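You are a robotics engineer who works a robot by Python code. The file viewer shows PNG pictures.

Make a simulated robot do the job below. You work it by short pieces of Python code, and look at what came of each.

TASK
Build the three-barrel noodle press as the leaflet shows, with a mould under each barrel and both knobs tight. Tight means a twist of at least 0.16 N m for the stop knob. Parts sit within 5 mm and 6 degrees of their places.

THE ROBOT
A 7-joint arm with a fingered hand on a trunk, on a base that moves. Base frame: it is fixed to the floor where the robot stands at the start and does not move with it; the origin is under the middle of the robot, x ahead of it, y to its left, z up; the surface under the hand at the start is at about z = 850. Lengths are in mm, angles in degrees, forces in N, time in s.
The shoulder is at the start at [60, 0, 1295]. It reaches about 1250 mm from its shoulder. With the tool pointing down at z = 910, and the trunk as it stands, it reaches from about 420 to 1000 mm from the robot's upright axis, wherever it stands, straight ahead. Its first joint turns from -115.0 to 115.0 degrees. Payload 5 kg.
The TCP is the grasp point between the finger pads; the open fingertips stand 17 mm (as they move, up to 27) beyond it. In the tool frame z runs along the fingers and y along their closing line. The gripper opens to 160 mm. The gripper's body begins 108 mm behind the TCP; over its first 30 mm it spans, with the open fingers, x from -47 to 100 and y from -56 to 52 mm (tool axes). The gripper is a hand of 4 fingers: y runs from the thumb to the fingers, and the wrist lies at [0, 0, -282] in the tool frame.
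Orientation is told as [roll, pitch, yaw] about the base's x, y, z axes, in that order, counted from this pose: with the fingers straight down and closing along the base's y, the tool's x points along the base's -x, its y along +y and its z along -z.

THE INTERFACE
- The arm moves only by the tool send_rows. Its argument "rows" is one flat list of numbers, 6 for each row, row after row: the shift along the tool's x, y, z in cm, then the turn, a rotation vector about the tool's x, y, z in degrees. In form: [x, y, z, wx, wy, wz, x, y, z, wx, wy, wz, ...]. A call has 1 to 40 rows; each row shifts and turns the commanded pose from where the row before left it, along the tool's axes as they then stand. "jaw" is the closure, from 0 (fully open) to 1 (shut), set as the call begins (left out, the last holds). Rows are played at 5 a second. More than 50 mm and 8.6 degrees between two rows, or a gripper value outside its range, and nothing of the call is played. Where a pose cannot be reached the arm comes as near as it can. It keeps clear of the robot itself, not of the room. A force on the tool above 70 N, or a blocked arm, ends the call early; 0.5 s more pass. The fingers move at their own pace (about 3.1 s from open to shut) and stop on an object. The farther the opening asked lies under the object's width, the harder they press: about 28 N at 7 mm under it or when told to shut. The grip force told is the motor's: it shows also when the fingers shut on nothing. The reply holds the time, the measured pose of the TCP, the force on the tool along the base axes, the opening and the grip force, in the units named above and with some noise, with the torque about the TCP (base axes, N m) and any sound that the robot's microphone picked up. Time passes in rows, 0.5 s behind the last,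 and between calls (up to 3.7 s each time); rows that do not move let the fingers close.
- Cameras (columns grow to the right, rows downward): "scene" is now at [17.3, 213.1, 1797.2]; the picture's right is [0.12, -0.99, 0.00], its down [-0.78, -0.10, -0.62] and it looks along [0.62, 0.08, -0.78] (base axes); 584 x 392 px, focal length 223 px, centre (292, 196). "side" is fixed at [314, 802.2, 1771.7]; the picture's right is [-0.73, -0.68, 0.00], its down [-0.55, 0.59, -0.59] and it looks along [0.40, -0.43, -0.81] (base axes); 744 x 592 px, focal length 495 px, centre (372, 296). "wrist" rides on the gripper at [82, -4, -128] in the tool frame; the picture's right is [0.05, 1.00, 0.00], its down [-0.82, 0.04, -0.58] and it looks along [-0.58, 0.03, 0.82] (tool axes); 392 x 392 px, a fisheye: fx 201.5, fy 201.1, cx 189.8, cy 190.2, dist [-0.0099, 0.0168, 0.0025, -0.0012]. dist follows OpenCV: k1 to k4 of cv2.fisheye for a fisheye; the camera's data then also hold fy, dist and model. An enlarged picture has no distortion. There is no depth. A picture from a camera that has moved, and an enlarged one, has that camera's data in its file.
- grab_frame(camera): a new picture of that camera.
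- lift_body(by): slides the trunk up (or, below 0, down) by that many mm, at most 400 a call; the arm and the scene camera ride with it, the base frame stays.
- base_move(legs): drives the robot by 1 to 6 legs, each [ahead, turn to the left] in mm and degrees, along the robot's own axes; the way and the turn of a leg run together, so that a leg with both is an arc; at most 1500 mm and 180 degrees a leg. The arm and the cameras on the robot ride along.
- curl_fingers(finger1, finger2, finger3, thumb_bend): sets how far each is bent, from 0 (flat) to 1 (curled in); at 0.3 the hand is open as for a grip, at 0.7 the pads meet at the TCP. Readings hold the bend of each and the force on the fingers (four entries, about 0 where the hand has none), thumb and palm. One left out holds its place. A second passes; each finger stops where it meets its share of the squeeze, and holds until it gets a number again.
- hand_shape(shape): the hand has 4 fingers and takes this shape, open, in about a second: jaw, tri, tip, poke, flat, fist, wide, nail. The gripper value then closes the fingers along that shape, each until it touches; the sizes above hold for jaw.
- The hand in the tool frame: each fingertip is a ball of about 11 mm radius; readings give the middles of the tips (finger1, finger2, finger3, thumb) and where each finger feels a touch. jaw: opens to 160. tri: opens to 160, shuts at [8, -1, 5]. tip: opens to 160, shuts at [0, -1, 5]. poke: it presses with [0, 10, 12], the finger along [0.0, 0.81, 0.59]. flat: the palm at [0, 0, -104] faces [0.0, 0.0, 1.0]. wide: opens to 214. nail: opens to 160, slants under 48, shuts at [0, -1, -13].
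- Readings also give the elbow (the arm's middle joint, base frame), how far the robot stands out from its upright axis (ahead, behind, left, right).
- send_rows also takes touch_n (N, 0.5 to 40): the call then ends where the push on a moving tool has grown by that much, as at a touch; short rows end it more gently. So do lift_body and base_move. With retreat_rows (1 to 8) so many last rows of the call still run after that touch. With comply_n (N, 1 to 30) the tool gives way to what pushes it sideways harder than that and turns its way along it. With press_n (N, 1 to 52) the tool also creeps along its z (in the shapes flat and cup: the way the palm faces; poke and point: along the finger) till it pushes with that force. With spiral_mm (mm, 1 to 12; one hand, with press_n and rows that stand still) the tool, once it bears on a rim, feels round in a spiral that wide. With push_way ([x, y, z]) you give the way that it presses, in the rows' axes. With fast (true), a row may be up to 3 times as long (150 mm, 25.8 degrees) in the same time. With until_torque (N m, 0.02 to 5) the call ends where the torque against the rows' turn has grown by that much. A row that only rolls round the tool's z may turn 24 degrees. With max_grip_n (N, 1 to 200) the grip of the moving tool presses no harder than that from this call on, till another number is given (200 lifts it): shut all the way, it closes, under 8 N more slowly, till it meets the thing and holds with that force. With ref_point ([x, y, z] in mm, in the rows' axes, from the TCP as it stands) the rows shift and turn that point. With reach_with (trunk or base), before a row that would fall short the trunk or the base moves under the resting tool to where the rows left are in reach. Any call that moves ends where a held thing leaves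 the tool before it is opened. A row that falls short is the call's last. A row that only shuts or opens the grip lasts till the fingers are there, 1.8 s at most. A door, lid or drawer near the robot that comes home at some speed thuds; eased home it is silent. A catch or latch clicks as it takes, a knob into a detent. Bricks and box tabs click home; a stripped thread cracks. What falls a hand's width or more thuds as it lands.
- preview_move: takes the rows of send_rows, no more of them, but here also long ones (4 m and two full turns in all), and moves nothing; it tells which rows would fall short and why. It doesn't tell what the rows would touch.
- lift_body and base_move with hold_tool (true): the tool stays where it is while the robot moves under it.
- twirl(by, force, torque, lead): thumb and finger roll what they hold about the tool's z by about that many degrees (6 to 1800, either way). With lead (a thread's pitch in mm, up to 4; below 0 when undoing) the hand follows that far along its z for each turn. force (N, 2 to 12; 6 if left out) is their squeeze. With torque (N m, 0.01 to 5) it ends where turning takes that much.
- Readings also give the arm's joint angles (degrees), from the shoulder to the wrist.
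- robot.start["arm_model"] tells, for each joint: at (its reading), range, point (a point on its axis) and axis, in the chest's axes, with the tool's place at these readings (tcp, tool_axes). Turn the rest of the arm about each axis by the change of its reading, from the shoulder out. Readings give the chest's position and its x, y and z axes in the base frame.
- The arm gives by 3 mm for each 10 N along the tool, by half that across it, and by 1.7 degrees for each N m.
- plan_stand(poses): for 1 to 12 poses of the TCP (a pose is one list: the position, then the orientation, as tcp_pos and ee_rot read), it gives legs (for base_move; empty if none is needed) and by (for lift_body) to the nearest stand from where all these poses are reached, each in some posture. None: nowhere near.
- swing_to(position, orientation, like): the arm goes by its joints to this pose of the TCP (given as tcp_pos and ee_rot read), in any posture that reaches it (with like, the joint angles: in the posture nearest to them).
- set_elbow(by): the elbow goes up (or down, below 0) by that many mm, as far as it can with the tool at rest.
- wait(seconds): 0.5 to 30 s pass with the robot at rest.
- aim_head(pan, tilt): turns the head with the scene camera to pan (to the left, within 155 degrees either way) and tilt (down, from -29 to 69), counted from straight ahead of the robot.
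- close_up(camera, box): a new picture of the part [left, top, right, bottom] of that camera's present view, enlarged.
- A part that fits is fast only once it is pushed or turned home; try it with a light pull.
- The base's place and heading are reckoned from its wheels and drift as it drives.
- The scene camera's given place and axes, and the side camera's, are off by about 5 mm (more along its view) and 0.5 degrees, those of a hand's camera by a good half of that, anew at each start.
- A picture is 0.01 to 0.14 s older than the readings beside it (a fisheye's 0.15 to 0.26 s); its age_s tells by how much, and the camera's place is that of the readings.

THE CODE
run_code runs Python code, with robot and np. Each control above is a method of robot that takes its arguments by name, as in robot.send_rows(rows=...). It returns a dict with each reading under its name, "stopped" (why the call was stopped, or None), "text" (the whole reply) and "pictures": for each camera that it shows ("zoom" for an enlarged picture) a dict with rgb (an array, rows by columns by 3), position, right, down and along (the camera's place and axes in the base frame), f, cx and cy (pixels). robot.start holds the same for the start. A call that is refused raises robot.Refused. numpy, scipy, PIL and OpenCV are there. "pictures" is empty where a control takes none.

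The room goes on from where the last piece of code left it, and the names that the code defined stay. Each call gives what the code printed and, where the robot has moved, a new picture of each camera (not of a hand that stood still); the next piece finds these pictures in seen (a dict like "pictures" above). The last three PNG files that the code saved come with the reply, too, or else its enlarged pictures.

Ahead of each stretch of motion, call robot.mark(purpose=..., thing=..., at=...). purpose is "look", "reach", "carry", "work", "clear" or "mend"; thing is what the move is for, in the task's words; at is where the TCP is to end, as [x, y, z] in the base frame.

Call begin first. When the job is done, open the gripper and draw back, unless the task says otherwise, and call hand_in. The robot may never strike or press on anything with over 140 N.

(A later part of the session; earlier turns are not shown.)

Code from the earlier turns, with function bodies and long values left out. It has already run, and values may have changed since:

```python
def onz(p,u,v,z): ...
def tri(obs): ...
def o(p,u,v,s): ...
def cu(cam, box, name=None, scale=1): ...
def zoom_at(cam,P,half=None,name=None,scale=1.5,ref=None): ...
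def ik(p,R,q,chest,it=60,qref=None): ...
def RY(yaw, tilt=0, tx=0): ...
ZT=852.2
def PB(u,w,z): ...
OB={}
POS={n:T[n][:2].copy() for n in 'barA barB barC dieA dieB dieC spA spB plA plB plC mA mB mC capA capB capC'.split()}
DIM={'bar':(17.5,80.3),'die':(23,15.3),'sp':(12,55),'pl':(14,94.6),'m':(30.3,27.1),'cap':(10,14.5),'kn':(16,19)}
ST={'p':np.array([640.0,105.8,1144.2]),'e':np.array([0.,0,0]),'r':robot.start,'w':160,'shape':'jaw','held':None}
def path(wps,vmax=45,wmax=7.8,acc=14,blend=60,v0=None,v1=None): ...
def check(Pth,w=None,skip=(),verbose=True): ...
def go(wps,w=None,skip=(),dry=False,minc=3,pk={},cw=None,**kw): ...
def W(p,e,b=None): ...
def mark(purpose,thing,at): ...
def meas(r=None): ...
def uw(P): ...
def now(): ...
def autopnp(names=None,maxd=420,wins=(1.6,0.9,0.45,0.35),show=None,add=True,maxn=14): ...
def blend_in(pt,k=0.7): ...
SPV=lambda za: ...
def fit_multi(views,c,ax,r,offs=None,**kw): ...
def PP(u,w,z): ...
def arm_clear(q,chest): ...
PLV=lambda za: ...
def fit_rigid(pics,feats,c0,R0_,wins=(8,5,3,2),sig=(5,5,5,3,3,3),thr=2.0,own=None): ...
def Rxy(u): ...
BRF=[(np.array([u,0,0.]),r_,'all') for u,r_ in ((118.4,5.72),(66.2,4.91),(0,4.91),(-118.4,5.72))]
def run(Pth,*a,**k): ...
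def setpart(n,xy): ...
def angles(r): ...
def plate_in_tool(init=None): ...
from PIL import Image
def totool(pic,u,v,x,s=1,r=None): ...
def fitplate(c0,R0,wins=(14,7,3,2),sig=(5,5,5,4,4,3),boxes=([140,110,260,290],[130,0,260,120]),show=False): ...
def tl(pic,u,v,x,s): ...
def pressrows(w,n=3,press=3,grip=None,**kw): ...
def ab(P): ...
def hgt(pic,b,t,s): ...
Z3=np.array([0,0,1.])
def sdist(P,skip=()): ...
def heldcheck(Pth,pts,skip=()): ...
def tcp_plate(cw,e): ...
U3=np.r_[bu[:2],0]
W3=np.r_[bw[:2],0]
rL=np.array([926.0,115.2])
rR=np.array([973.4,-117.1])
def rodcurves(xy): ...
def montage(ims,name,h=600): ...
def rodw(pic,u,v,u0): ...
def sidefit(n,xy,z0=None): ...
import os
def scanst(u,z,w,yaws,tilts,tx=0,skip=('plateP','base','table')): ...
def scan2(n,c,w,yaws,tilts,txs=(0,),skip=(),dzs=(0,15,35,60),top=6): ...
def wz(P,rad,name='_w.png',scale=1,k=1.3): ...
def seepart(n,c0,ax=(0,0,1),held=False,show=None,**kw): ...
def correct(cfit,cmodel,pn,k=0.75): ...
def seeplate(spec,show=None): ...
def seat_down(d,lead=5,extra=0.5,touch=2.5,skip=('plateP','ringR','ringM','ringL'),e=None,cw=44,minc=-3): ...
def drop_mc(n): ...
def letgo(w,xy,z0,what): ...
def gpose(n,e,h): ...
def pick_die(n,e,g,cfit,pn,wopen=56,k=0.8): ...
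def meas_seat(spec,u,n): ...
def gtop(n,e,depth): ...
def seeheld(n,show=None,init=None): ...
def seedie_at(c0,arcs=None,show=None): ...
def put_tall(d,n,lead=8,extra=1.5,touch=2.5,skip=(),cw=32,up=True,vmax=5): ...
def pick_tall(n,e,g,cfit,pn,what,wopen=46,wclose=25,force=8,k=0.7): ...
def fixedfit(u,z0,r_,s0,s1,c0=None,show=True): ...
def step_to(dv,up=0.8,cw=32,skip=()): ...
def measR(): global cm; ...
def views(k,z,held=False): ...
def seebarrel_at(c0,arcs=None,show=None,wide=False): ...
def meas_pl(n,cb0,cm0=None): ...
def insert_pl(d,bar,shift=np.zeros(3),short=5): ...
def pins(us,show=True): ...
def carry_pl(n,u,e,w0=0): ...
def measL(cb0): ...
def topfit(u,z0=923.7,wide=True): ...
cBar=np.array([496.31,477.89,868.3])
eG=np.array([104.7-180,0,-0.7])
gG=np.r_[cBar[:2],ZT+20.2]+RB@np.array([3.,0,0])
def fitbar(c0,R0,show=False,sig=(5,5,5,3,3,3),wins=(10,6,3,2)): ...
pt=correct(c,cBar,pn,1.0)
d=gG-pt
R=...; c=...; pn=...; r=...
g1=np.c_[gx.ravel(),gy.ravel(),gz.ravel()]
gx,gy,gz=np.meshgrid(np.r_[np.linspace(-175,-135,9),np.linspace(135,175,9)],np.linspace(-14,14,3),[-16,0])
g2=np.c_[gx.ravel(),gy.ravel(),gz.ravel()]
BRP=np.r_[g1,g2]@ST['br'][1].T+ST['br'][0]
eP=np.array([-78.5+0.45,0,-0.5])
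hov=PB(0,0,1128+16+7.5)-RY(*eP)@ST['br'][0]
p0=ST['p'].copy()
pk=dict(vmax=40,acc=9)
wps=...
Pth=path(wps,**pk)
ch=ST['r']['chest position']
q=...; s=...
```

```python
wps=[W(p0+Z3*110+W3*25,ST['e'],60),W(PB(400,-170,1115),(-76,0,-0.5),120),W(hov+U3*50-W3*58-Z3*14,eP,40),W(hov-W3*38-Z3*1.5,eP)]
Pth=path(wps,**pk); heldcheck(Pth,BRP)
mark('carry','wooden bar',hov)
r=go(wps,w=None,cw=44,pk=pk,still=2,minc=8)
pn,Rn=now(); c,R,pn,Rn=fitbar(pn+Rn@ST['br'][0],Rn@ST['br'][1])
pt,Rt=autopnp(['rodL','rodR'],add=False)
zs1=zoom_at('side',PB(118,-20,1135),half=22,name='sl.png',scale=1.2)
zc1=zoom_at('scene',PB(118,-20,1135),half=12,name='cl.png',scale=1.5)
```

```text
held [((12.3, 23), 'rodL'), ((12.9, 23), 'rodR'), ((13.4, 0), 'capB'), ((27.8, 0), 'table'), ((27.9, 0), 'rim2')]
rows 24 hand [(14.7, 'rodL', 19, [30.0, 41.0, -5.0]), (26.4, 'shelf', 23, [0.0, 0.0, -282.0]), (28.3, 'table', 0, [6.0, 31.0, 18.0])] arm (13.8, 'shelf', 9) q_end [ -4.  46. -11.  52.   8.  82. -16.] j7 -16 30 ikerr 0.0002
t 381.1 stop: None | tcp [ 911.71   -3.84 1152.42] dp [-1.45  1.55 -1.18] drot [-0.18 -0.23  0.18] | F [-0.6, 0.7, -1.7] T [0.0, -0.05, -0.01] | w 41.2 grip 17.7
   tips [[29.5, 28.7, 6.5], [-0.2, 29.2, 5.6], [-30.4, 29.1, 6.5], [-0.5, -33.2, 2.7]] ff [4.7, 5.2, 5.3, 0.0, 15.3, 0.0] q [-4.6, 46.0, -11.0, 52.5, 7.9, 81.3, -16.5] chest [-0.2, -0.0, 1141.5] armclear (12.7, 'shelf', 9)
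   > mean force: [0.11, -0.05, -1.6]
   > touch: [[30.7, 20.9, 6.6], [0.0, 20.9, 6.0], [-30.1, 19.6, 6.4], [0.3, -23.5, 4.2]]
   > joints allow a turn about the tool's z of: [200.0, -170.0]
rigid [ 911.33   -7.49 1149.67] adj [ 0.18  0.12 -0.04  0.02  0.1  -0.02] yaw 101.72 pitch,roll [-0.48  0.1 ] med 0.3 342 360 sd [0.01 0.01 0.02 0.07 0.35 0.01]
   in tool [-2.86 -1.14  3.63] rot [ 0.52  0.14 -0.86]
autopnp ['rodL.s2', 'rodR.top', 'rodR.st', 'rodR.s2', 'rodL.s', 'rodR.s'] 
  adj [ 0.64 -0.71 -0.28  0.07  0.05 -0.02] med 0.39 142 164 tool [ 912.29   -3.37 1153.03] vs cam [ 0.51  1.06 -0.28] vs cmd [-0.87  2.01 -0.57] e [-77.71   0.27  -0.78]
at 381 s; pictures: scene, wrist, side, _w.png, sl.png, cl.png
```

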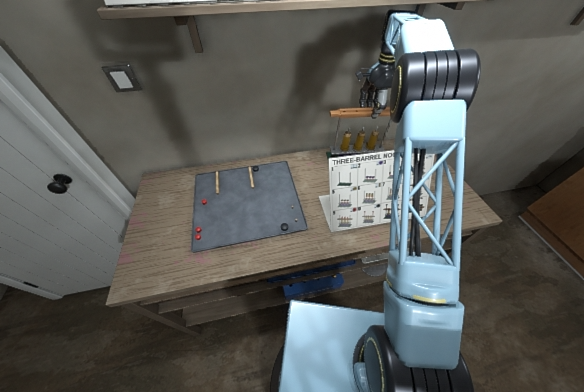

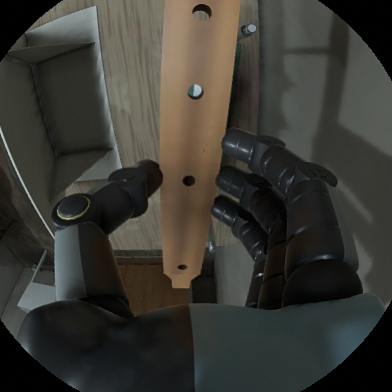

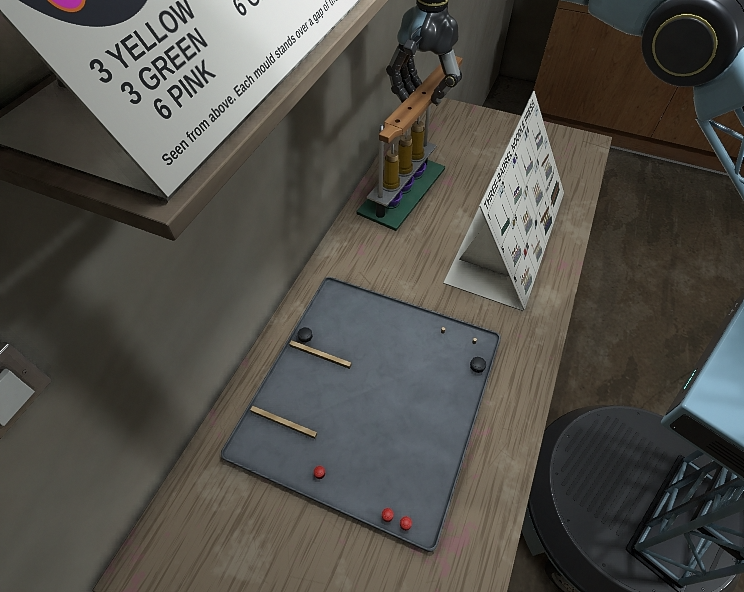

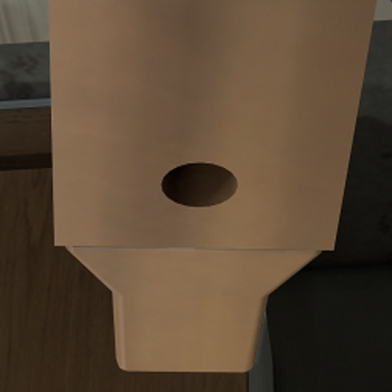

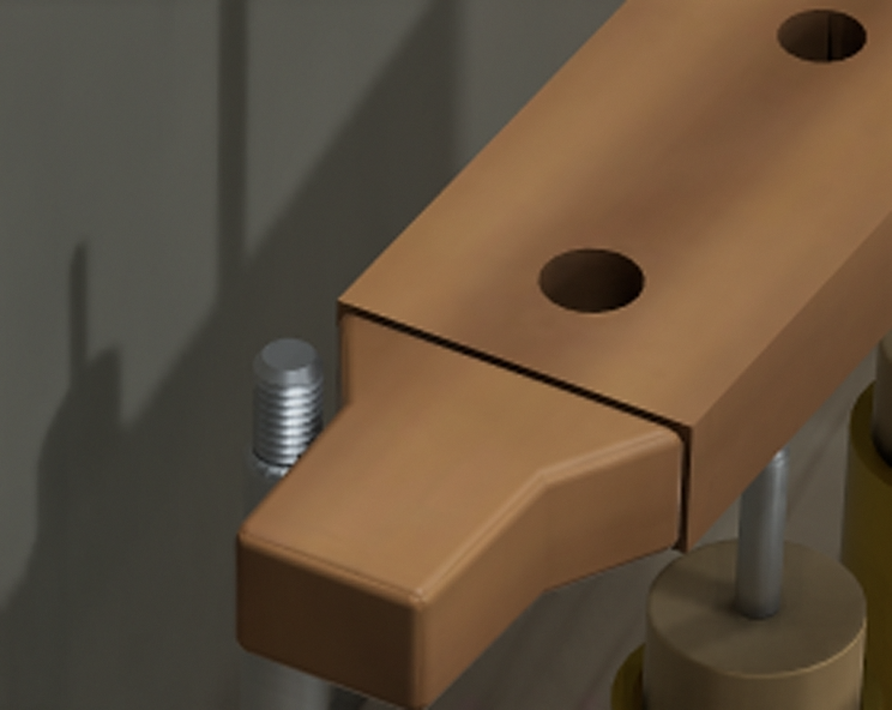

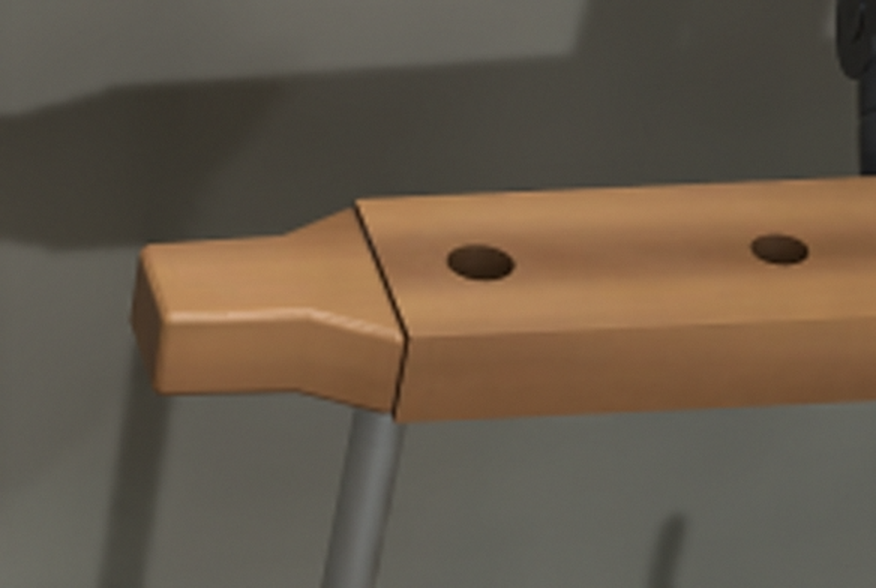

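```python
cT=pt+Rt@ST['br'][0]; RT=Rt@ST['br'][1]; yawT=np.degrees(np.arctan2(RT[1,0],RT[0,0])); print(uw(cT),yawT,np.degrees(RT[2,:2]))
Hs=tri([o(zs1,591,280,1.2),o(zc1,481,262,1.5)]); print(uw(Hs[0]),uw(cT+RT@BRF[0][0]))
yawP=np.degrees(np.arctan2(*(rL-rR)[::-1]))
eP=ST['e']+np.array([yawP-yawT,-0.35,0]); dv=PB(0,0,0)-cT; dv[2]=0.8
r=go([W(ST['p']+dv,eP)],w=None,cw=44,pk=dict(vmax=9,acc=3.5),still=2,minc=8)
def barview():
    pn,Rn=now(); c,R,pn,Rn=fitbar(pn+Rn@ST['br'][0],Rn@ST['br'][1])
    return c,R
c,R=barview()
zl=cu('wrist',[187,0,217,30],'l.png',1.0)
zs1=zoom_at('side',np.r_[rL,1135],half=16,name='sl.png',scale=1.2)
zs2=zoom_at('side',np.r_[rR,1125],half=16,name='sr.png',scale=1.2)
montage([Image.fromarray(zl['rgb'])],'l.png',784)
```

```text
[   2.19  -38.22 1149.39] 101.77076862853407 [-0.41  0.08]
[ 117.63  -37.58 1151.05] [ 120.59  -38.71 1148.54]
rows 7 hand [(25.6, 'shelf', 6, [0.0, 0.0, -282.0])] arm (13.4, 'shelf', 9) q_end [ -3.  54. -11.  38.   9.  89. -15.] j7 -16 -15 ikerr 0.0001
t 382.9 stop: None | tcp [ 949.73   -0.25 1153.13] dp [-1.32 -0.36 -1.26] drot [-0.09 -0.41  0.41] | F [-0.3, -0.1, -0.4] T [0.01, -0.01, -0.02] | w 41.2 grip 17.9
   tips [[29.5, 28.7, 6.5], [-0.2, 29.2, 5.6], [-30.4, 29.1, 6.5], [-0.5, -33.2, 2.7]] ff [4.8, 5.3, 5.3, 0.0, 15.3, 0.0] q [-3.2, 53.5, -10.3, 38.0, 8.6, 88.1, -15.4] chest [-0.1, -0.0, 1141.5] armclear (16.7, 'shelf', 8)
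   > mean force: [-0.15, -0.15, -1.41]
   > touch: [[30.1, 21.3, 6.0], [-0.3, 20.7, 5.5], [-30.9, 19.7, 5.6], [0.9, -23.2, 4.2]]
   > joints allow a turn about the tool's z of: [200.0, -170.0]
rigid [ 949.62   -2.48 1149.08] adj [ 0.02 -1.99  0.01 -0.03  0.13 -0.  ] yaw 101.64 pitch,roll [0.14 0.16] med 0.28 336 360 sd [0.01 0.01 0.02 0.07 0.35 0.01]
   in tool [-2.86 -1.12  3.63] rot [ 0.52  0.15 -1.  ]
at 383 s; pictures: scene, wrist, side, sl.png, sr.png, l.png
```

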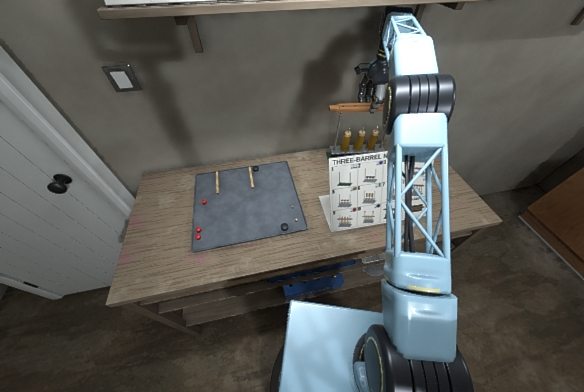

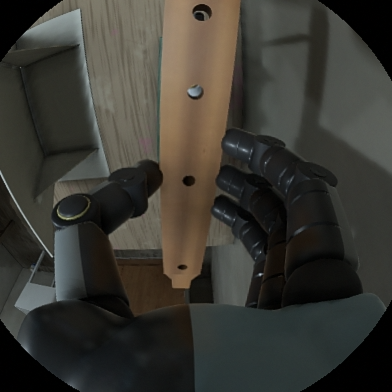

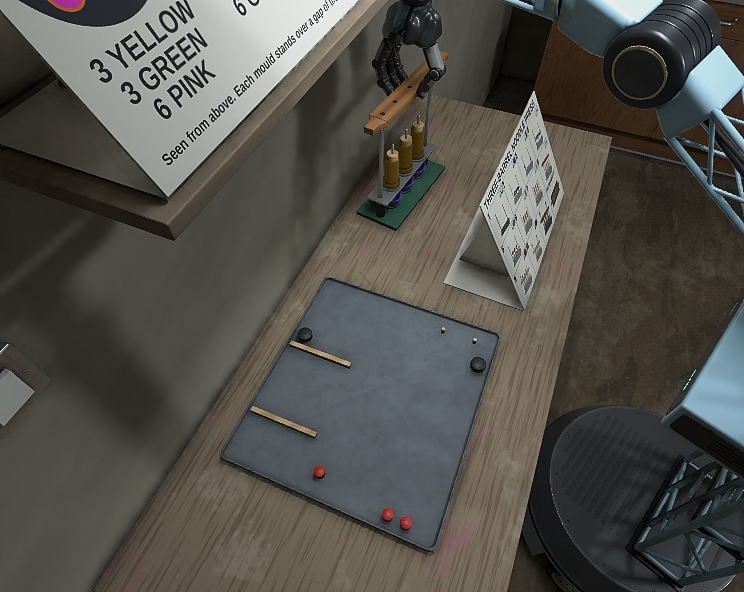

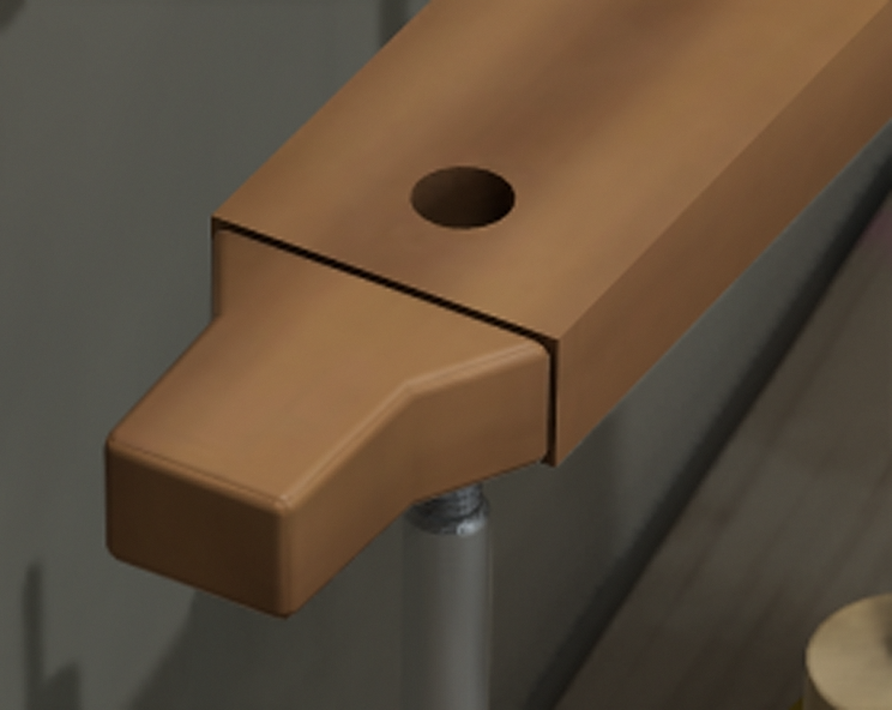

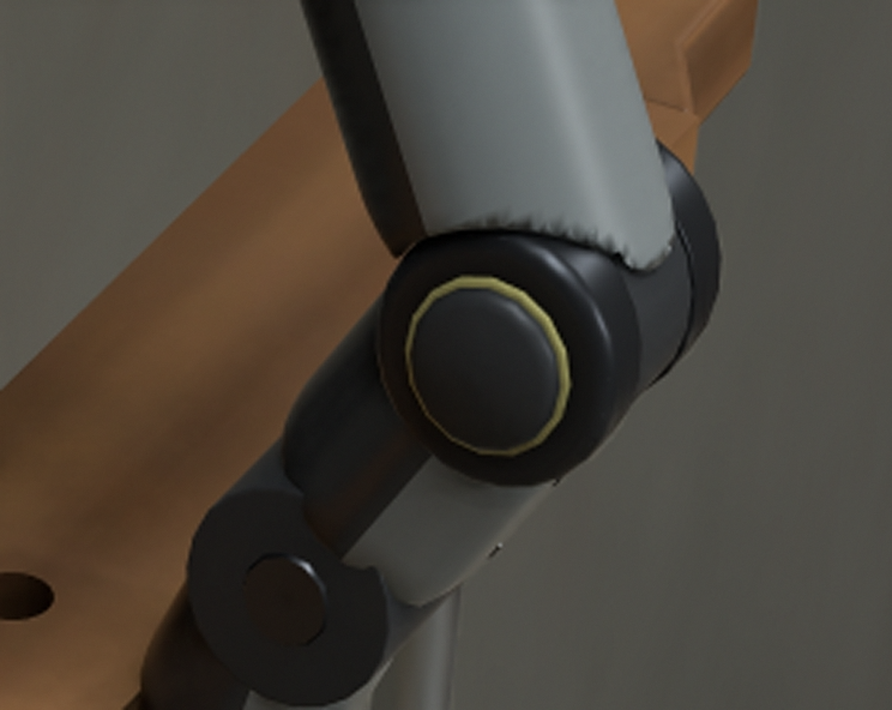

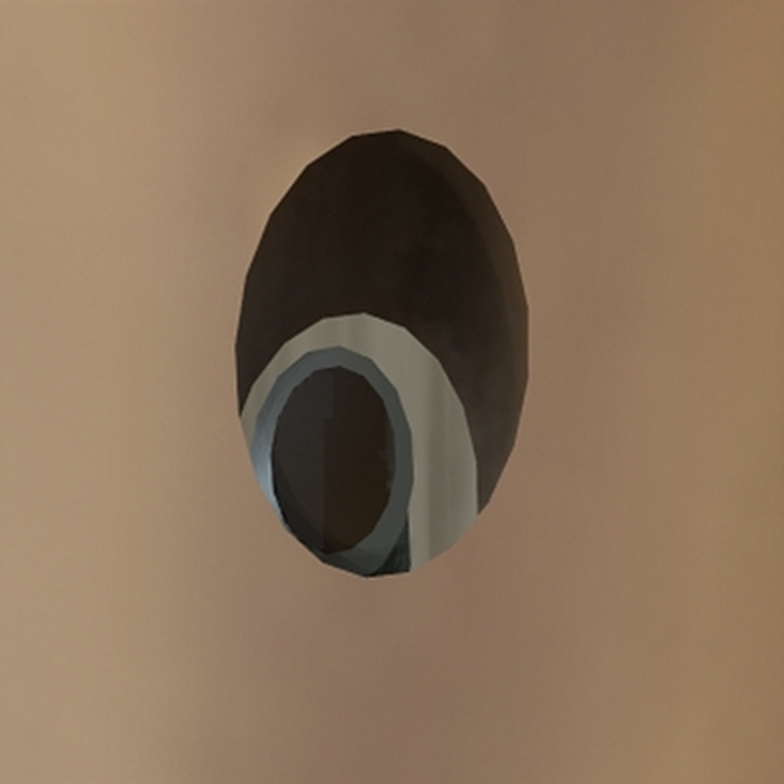

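```python
hL=c+R@np.array([118.4,0,-16]); tL=onz(zl,334/2,458/2,1128); print('du,dw',(tL-hL)@U3,(tL-hL)@W3,'tipw',np.linalg.norm(onz(zl,272/2,458/2,1128)-onz(zl,397/2,458/2,1128)))
cl=onz(zs1,556/1.2,340/1.2,1149.4); cr=onz(zs2,697/1.2,113/1.2,1148.8); print(uw(cl),uw(cr),'yaw',np.degrees(np.arctan2(*(cl-cr)[1::-1])),'rods',yawP)
print('hole by side',uw(onz(zs1,463/1.2,197/1.2,1149.4)),'rod by side',uw(onz(zs1,448/1.2,513/1.2,1116)))
```

```text
du,dw 2.8401325589938886 -0.6932837073412782 tipw 5.842844909116507
[ 127.98  -19.2  1149.4 ] [-145.19  -18.56 1148.8 ] yaw 101.66928282563546 rods 101.53268771178091
hole by side [ 110.66    2.8  1149.4 ] rod by side [ 120.16   -1.38 1116.  ]
at 383 s; pictures: none, as the robot has not moved
```

```python
import inspect
print(BRF, BRP.shape); print(ST['br']); print(list(OB.keys()))
c,R=barview(); print(c,uw(c),np.degrees(np.arctan2(R[1,0],R[0,0])),R)
cu('wrist',[187,0,217,30])
```

```text
[(array([118.4,   0. ,   0. ]), 5.72, 'all'), (array([66.2,  0. ,  0. ]), 4.91, 'all'), (array([0., 0., 0.]), 4.91, 'all'), (array([-118.4,    0. ,    0. ]), 5.72, 'all')] (658, 3)
(array([-2.86, -1.12,  3.63]), array([[ 1.  ,  0.01,  0.  ],
       [ 0.01, -1.  ,  0.02],
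       [ 0.  , -0.02, -1.  ]]))
['capA', 'capB', 'capC', 'knA', 'knB', 'stick1', 'stick2', 'rim0', 'rim1', 'rim2', 'rim3', 'table', 'wall', 'shelf', 'poster', 'brh0', 'brv0', 'brh1', 'brv1', 'base', 'rodL', 'rodR', 'leaf', 'leafback', 'mB', 'mC', 'mA', 'spB', 'pegspA', 'pegspB', 'spA', 'plateP', 'ringR', 'ringM', 'ringL', 'dieA', 'dieC', 'dieB', 'barA', 'barB', 'barC', 'plA', 'plApin', 'plB', 'plBpin', 'plC', 'plCpin']
rigid [ 949.63   -2.48 1149.08] adj [ 0.01  0.   -0.   -0.01  0.02 -0.  ] yaw 101.64 pitch,roll [0.14 0.19] med 0.29 331 360 sd [0.01 0.01 0.02 0.07 0.35 0.01]
   in tool [-2.86 -1.12  3.63] rot [ 0.52  0.15 -1.03]
[ 949.63   -2.48 1149.08] [  -1.5    -0.4  1149.08] 101.63674225995798 [[-0.2  -0.98  0.  ]
 [ 0.98 -0.2  -0.  ]
 [ 0.    0.    1.  ]]
at 383 s; pictures: _w.png
```

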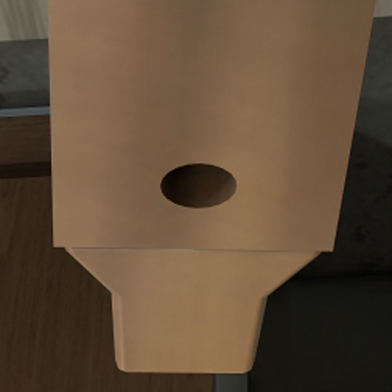

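```python
p0=ST['p'].copy(); e0=ST['e'].copy(); e1=e0+np.array([-0.1,0,0])
d=2.6*U3-0.5*W3
mark('carry','wooden bar onto the two rods',p0+d-Z3*112)
Pth=np.array([np.r_[p0+d*0.6-Z3*0.7,e0+(e1-e0)*.6],np.r_[p0+d-Z3*2,e1]]+[np.r_[p0+d-Z3*z,e1] for z in (4.5,7.5,10.5,13.5)])
r=run(Pth,touch_n=3)
c,R=barview()
cu('wrist',[187,0,217,30],'h.png')
zoom_at('side',PB(-118.4,0,1130),half=22,name='sr.png')
```

```text
t 384.7 stop: None | tcp [ 948.51    3.26 1141.84] dp [-1.52  0.7   0.94] drot [-0.09 -0.41  0.01] | F [-0.6, 0.2, -2.1] T [0.02, 0.0, -0.02] | w 41.2 grip 18.1
   tips [[29.5, 28.7, 6.5], [-0.2, 29.2, 5.6], [-30.4, 29.1, 6.5], [-0.5, -33.2, 2.7]] ff [4.8, 5.3, 5.3, 0.1, 15.2, 0.0] q [-3.6, 53.1, -10.3, 40.4, 8.6, 86.2, -14.9] chest [-0.1, -0.0, 1141.5] armclear (25.5, 'shelf', 8)
   > touch: [[29.5, 20.9, 5.8], [-0.3, 20.8, 5.7], [-29.9, 20.4, 5.8], [0.5, -23.5, 3.3]]
   > joints allow a turn about the tool's z of: [200.0, -170.0]
rigid [ 948.67    0.43 1137.62] adj [-0.01 -1.99  0.    0.01 -0.08  0.  ] yaw 101.01 pitch,roll [0.03 0.19] med 0.3 345 360 sd [0.01 0.01 0.02 0.07 0.35 0.01]
   in tool [-2.85 -1.12  3.63] rot [ 0.52  0.15 -0.94]
at 385 s; pictures: scene, wrist, side, _w.png, h.png, sr.png
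```

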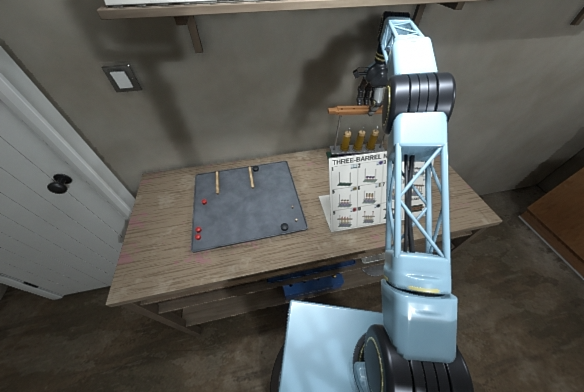

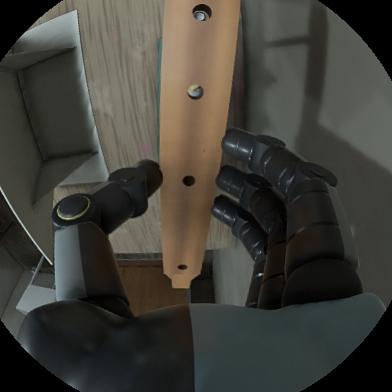

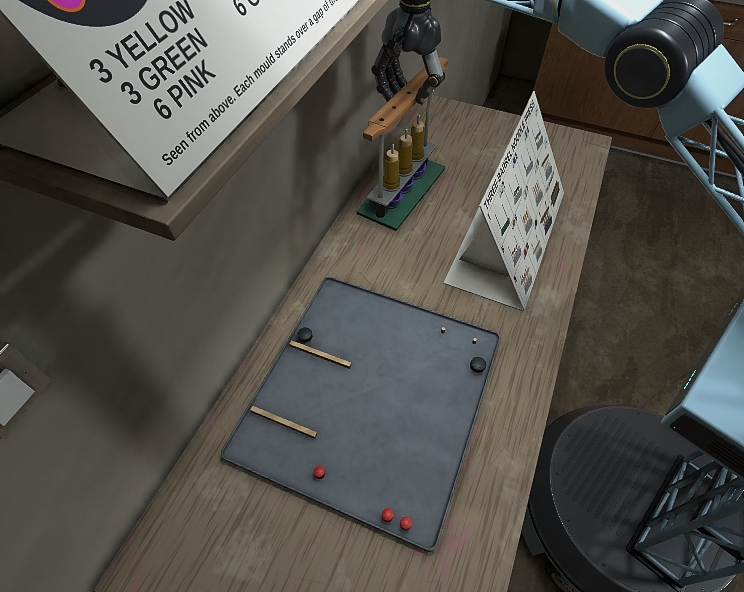

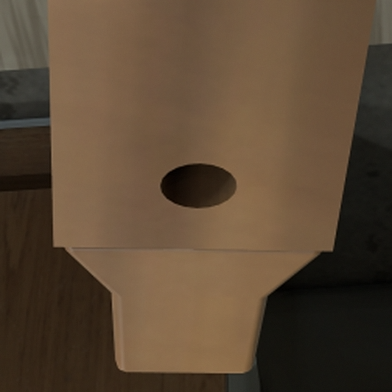

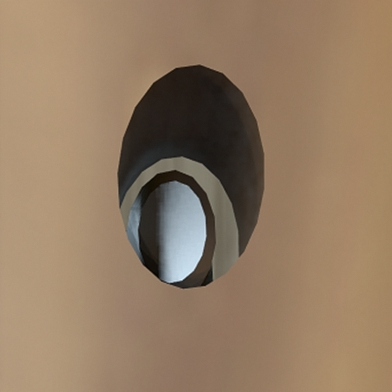

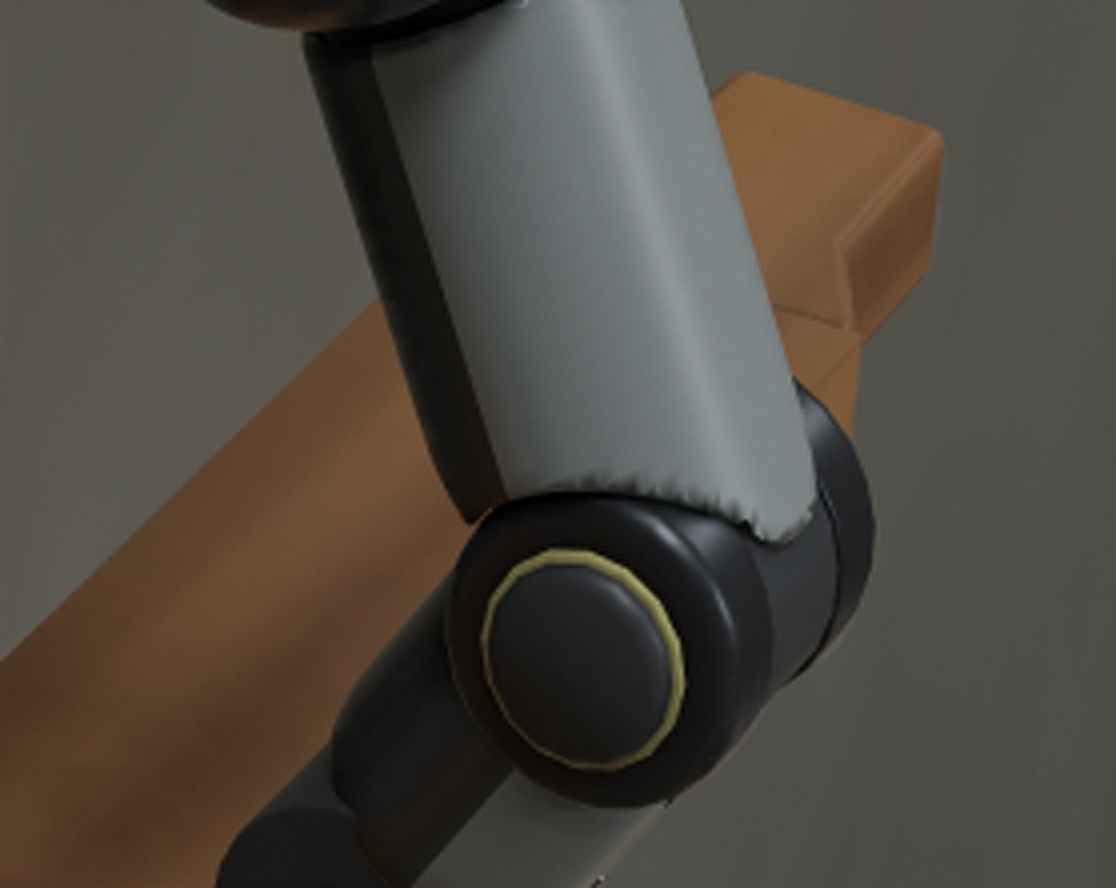

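```python
p0=ST['p'].copy(); e0=ST['e'].copy(); e1=e0+np.array([0.2,0,0])
Pth=np.array([np.r_[p0-Z3*z,e1] for z in (2,4,6,8,10,13)])
r=run(Pth,touch_n=3)
c,R=barview()
cu('wrist',[187,0,217,30],'h.png')
```

```text
t 386.2 stop: None | tcp [ 949.38    3.67 1127.64] dp [-0.66  1.11 -0.26] drot [-0.09 -0.41  0.31] | F [-0.6, -0.3, -2.0] T [0.02, -0.01, 0.0] | w 41.2 grip 17.8
   tips [[29.5, 28.7, 6.5], [-0.2, 29.2, 5.6], [-30.4, 29.1, 6.5], [-0.5, -33.2, 2.7]] ff [4.8, 5.3, 5.2, 0.1, 15.3, 0.1] q [-3.7, 53.1, -10.2, 42.1, 8.5, 84.5, -15.4] chest [-0.0, -0.0, 1141.5] armclear (35.5, 'shelf', 8)
   > touch: [[30.3, 21.0, 5.8], [-0.4, 20.4, 6.2], [-30.1, 19.6, 6.3], [0.5, -23.2, 3.9]]
   > joints allow a turn about the tool's z of: [200.0, -170.0]
rigid [ 948.48    0.27 1124.74] adj [ 0.   -0.01 -0.01  0.01 -0.04 -0.01] yaw 101.62 pitch,roll [0.1  0.02] med 0.33 337 360 sd [0.01 0.01 0.02 0.08 0.37 0.01]
   in tool [-2.85 -1.12  3.63] rot [ 0.53  0.16 -0.91]
at 386 s; pictures: scene, wrist, side, _w.png, h.png
```

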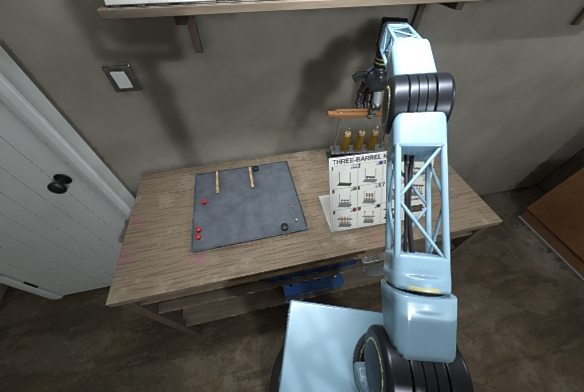

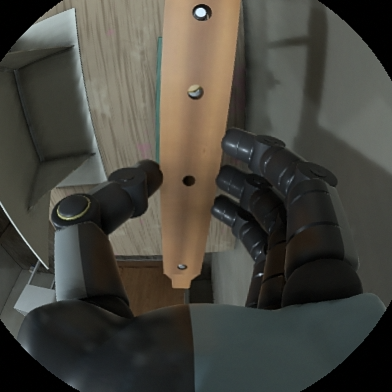

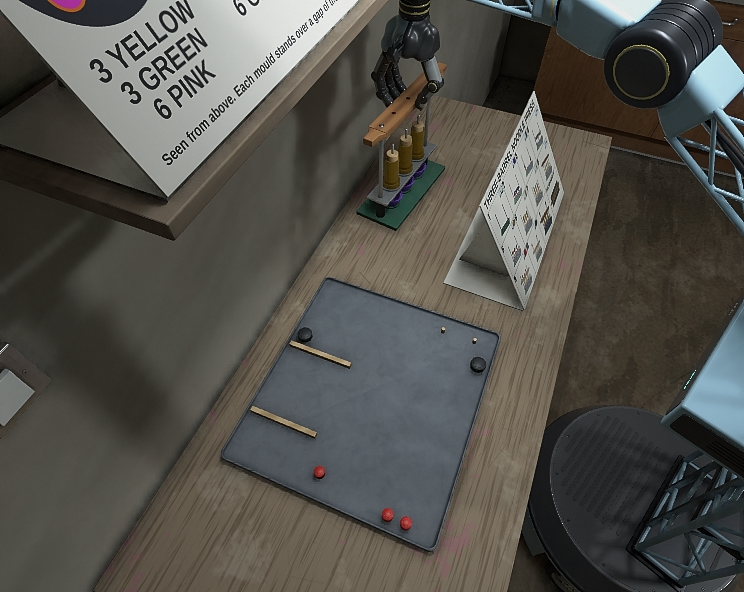

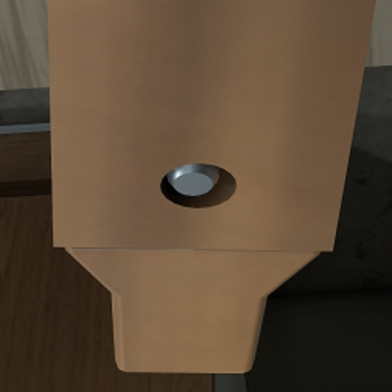

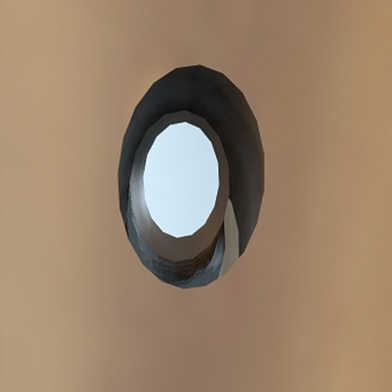

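```python
p0=ST['p'].copy(); e0=ST['e'].copy()
d=-0.3*W3
Pth=np.array([np.r_[p0+d-Z3*z,e0] for z in (7,20,35,48,56,59)])
print(check(Pth,cw if False else 41))
r=run(Pth,comply_n=2)
c,R=barview()
print(meas()[0],ST['p'])
zoom_at('side',PB(0,0,1050),half=50,name='sr.png')
```

```text
rows 6 hand [(23.9, 'plBpin', 5, [0.0, -34.0, 4.0]), (41.8, 'wall', 0, [30.0, 61.0, -56.0])] arm (42.8, 'shelf', 8) q_end [ -4.  54. -10.  48.   9.  78. -15.] j7 -15 -15 ikerr 0.0
(23.9, 42.8)
t 387.8 stop: None | tcp [ 947.44    2.93 1067.74] dp [-0.66  1.   -0.26] drot [-0.11 -0.31  0.31] | F [0.0, 0.1, -0.4] T [-0.01, -0.01, 0.0] | w 41.2 grip 17.7
   tips [[29.5, 28.7, 6.5], [-0.2, 29.2, 5.6], [-30.4, 29.1, 6.5], [-0.5, -33.2, 2.7]] ff [4.8, 5.2, 5.3, 0.1, 15.3, 0.0] q [-4.0, 53.7, -9.8, 48.3, 8.4, 77.7, -15.9] chest [-0.0, -0.1, 1141.5] armclear (74.7, 'wall', 13)
   > touch: [[29.4, 21.0, 6.4], [-0.3, 21.0, 5.5], [-29.8, 20.3, 5.6], [-0.2, -22.0, 4.1]]
   > joints allow a turn about the tool's z of: [200.0, -170.0]
rigid [ 948.91    0.98 1063.8 ] adj [ 0.01 -0.01 -2.08  0.01 -0.09  0.  ] yaw 101.68 pitch,roll [0.13 0.02] med 0.4 282 305 sd [0.01 0.02 0.04 0.09 0.44 0.01]
   in tool [-2.87 -1.12  3.71] rot [ 0.53  0.16 -0.81]
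[ 947.44    2.93 1067.74] [ 948.1     1.93 1068.  ]
at 388 s; pictures: scene, wrist, side, _w.png, sr.png
```

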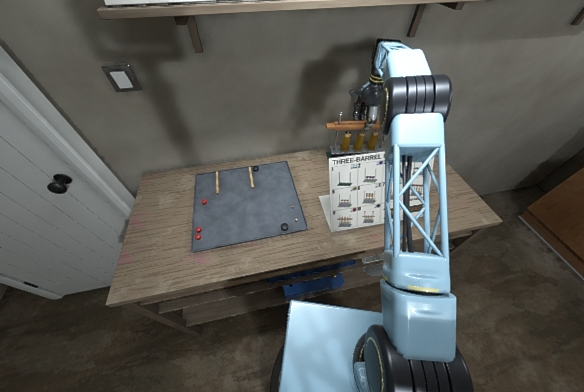

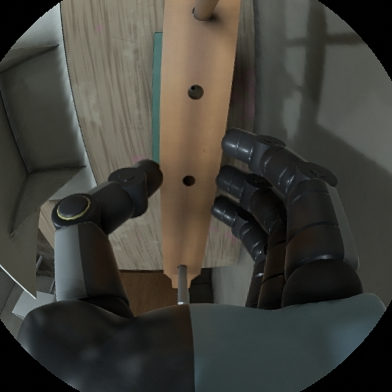

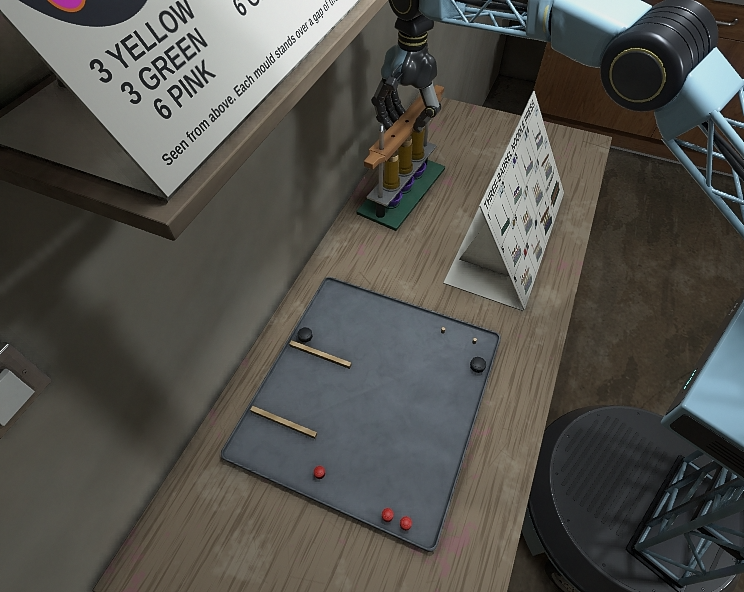

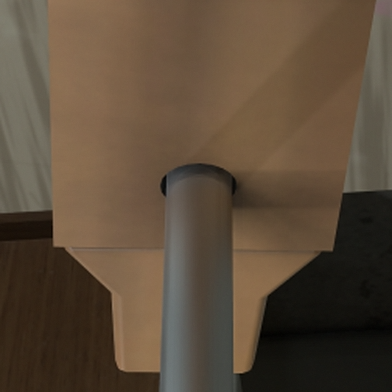

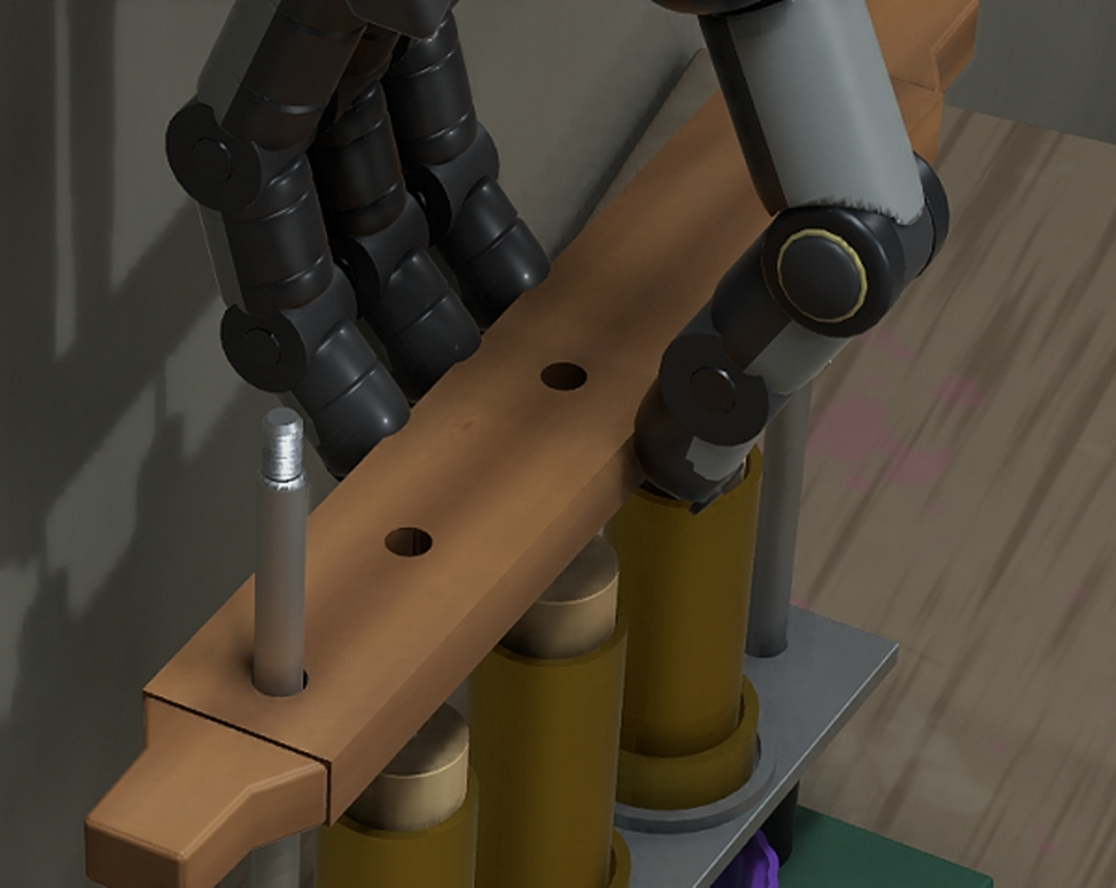

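```python
p0=ST['p'].copy(); e0=ST['e'].copy()
Pth=np.array([np.r_[p0-Z3*z,e0] for z in (3,6,9,13,18,22,26,29,31,33)])
print(check(Pth,41))
r=run(Pth,touch_n=3)
c,R=barview()
print(meas()[0],ST['p'])
zoom_at('side',PB(0,0,1040),half=50,name='sr.png')
```

```text
rows 10 hand [(8.4, 'plB', 9, [0.0, 31.0, 6.0]), (16.1, 'plBpin', 4, [0.0, 31.0, 6.0])] arm (75.3, 'wall', 13) q_end [ -4.  55. -10.  51.   9.  74. -16.] j7 -16 -15 ikerr 0.0
(8.4, 75.3)
t 390.8 stop: stopped in row 10: the force on the tool changed by as much as was asked; the commanded pose now lies on the row's line, as far along as the tool got | tcp [ 948.87    3.46 1036.94] dp [-0.66  1.   -0.26] drot [-0.09 -0.41  0.31] | F [-0.6, 0.0, -0.4] T [-0.03, 0.0, 0.02] | w 41.1 grip 17.8
   tips [[29.5, 28.7, 6.5], [-0.2, 29.2, 5.6], [-30.4, 29.1, 6.5], [-0.5, -33.2, 2.7]] ff [4.7, 5.2, 5.4, 0.0, 15.5, 0.1] q [-4.1, 54.5, -9.6, 50.6, 8.4, 74.6, -15.9] chest [-0.0, -0.0, 1141.4] armclear (74.2, 'wall', 13)
   > touch: [[28.9, 20.9, 5.8], [-0.3, 21.2, 6.9], [-31.0, 20.9, 6.0], [0.2, -22.3, 3.5]]
   > joints allow a turn about the tool's z of: [200.0, -170.0]
   > stopped in row 10: the force on the tool changed by as much as was asked; the commanded pose now lies on the row's line, as far along as the tool got
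rigid [ 949.64    1.34 1033.7 ] adj [-1.98 -0.02 -0.12  0.04 -0.51 -0.01] yaw 101.66 pitch,roll [ 0.05 -0.48] med 0.43 259 288 sd [0.01 0.02 0.04 0.1  0.45 0.01]
   in tool [-2.9  -1.1   3.83] rot [ 0.54  0.23 -0.31]
[ 948.87    3.46 1036.94] [ 949.53    2.46 1037.2 ]
at 391 s; pictures: scene, wrist, side, _w.png, sr.png
```

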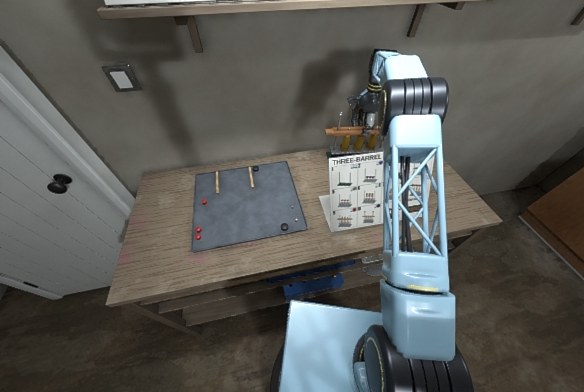

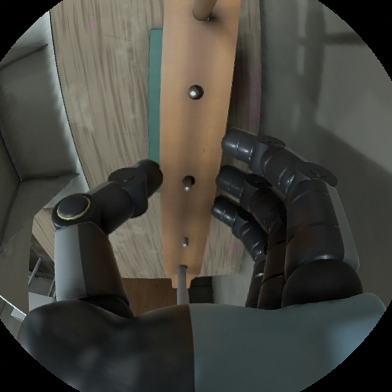

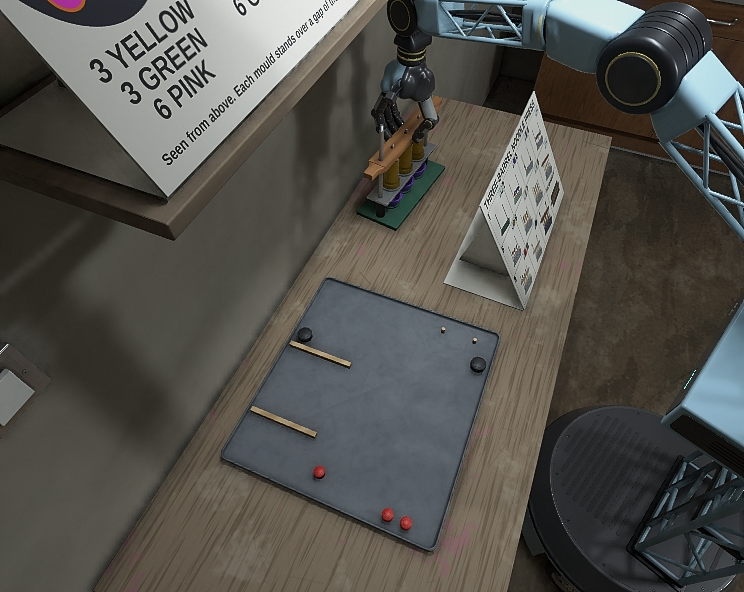

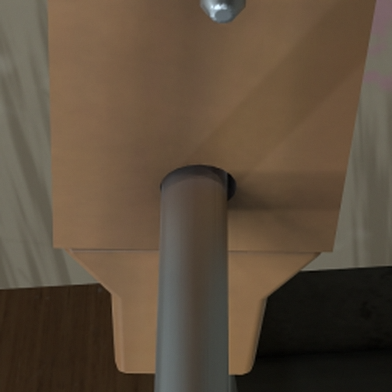

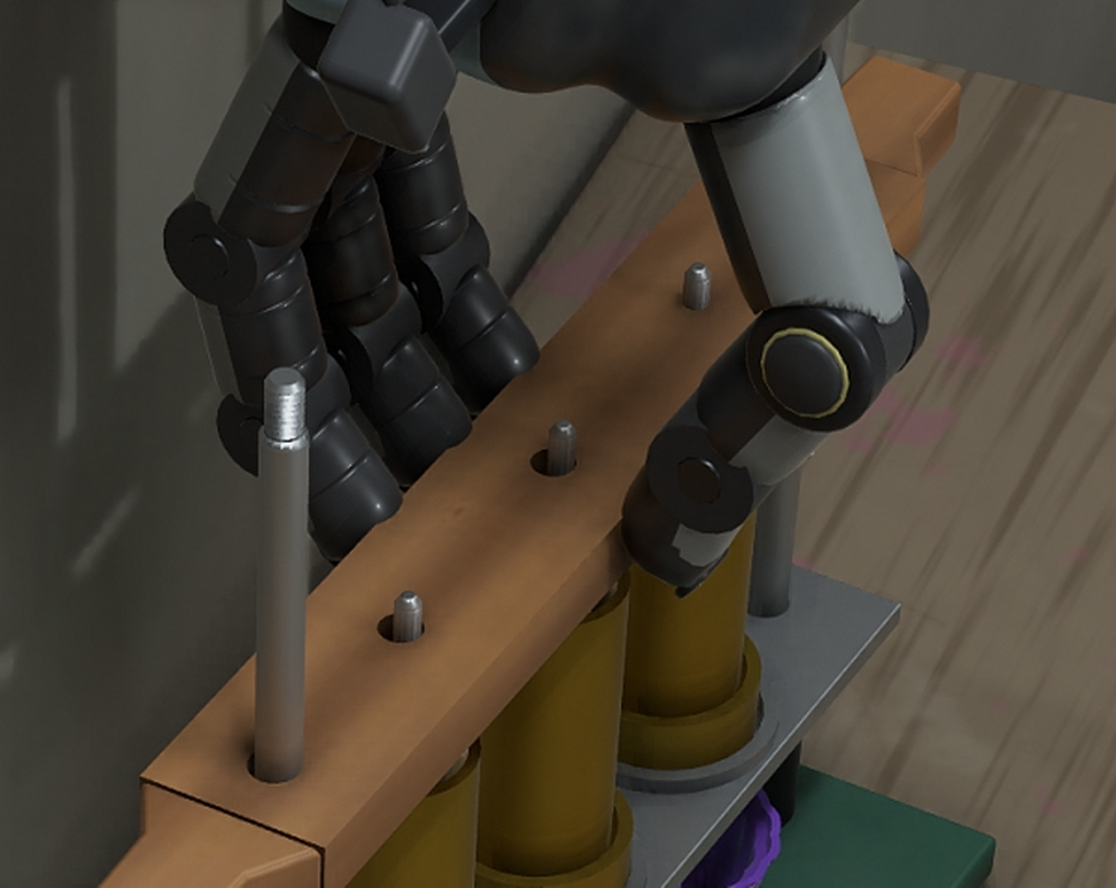

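```python
print(DIM); print({k:np.round(v,1) for k,v in POS.items() if k[:2] in('ca','kn')})
ims=[]
for n in ['capA','capB','capC','knA','knB']:
    for cam in ['side','scene']:
        z=zoom_at(cam,np.r_[POS[n][:2],ZT+8],half=14 if cam=='side' else 7,name='_t.png'); ims.append(Image.open('_t.png').copy())
os.remove('_t.png'); montage(ims[0::2],'c1.png',392); montage(ims[1::2],'c2.png',392)
```

```text
{'bar': (17.5, 80.3), 'die': (23, 15.3), 'sp': (12, 55), 'pl': (14, 94.6), 'm': (30.3, 27.1), 'cap': (10, 14.5), 'kn': (16, 19)}
{'capA': array([396.3, 633.1]), 'capB': array([430. , 644.4]), 'capC': array([567. , 674.2]), 'knA': array([799.2, 494.6]), 'knB': array([483.9, 301. ])}
at 391 s; pictures: none, as the robot has not moved
```

```python
print(os.getcwd(),[f for f in os.listdir('.') if f.startswith('c')])
montage([ims[0],ims[2],ims[4]],'capv.png',450); montage([ims[6],ims[8],ims[9]],'knv.png',450); montage([ims[1],ims[3],ims[5]],'capv2.png',450)
```

```text
/workdir/runs/start0 ['c2.png', 'c.png', 'c1.png', 'cl.png']
at 391 s; pictures: capv.png, knv.png
```

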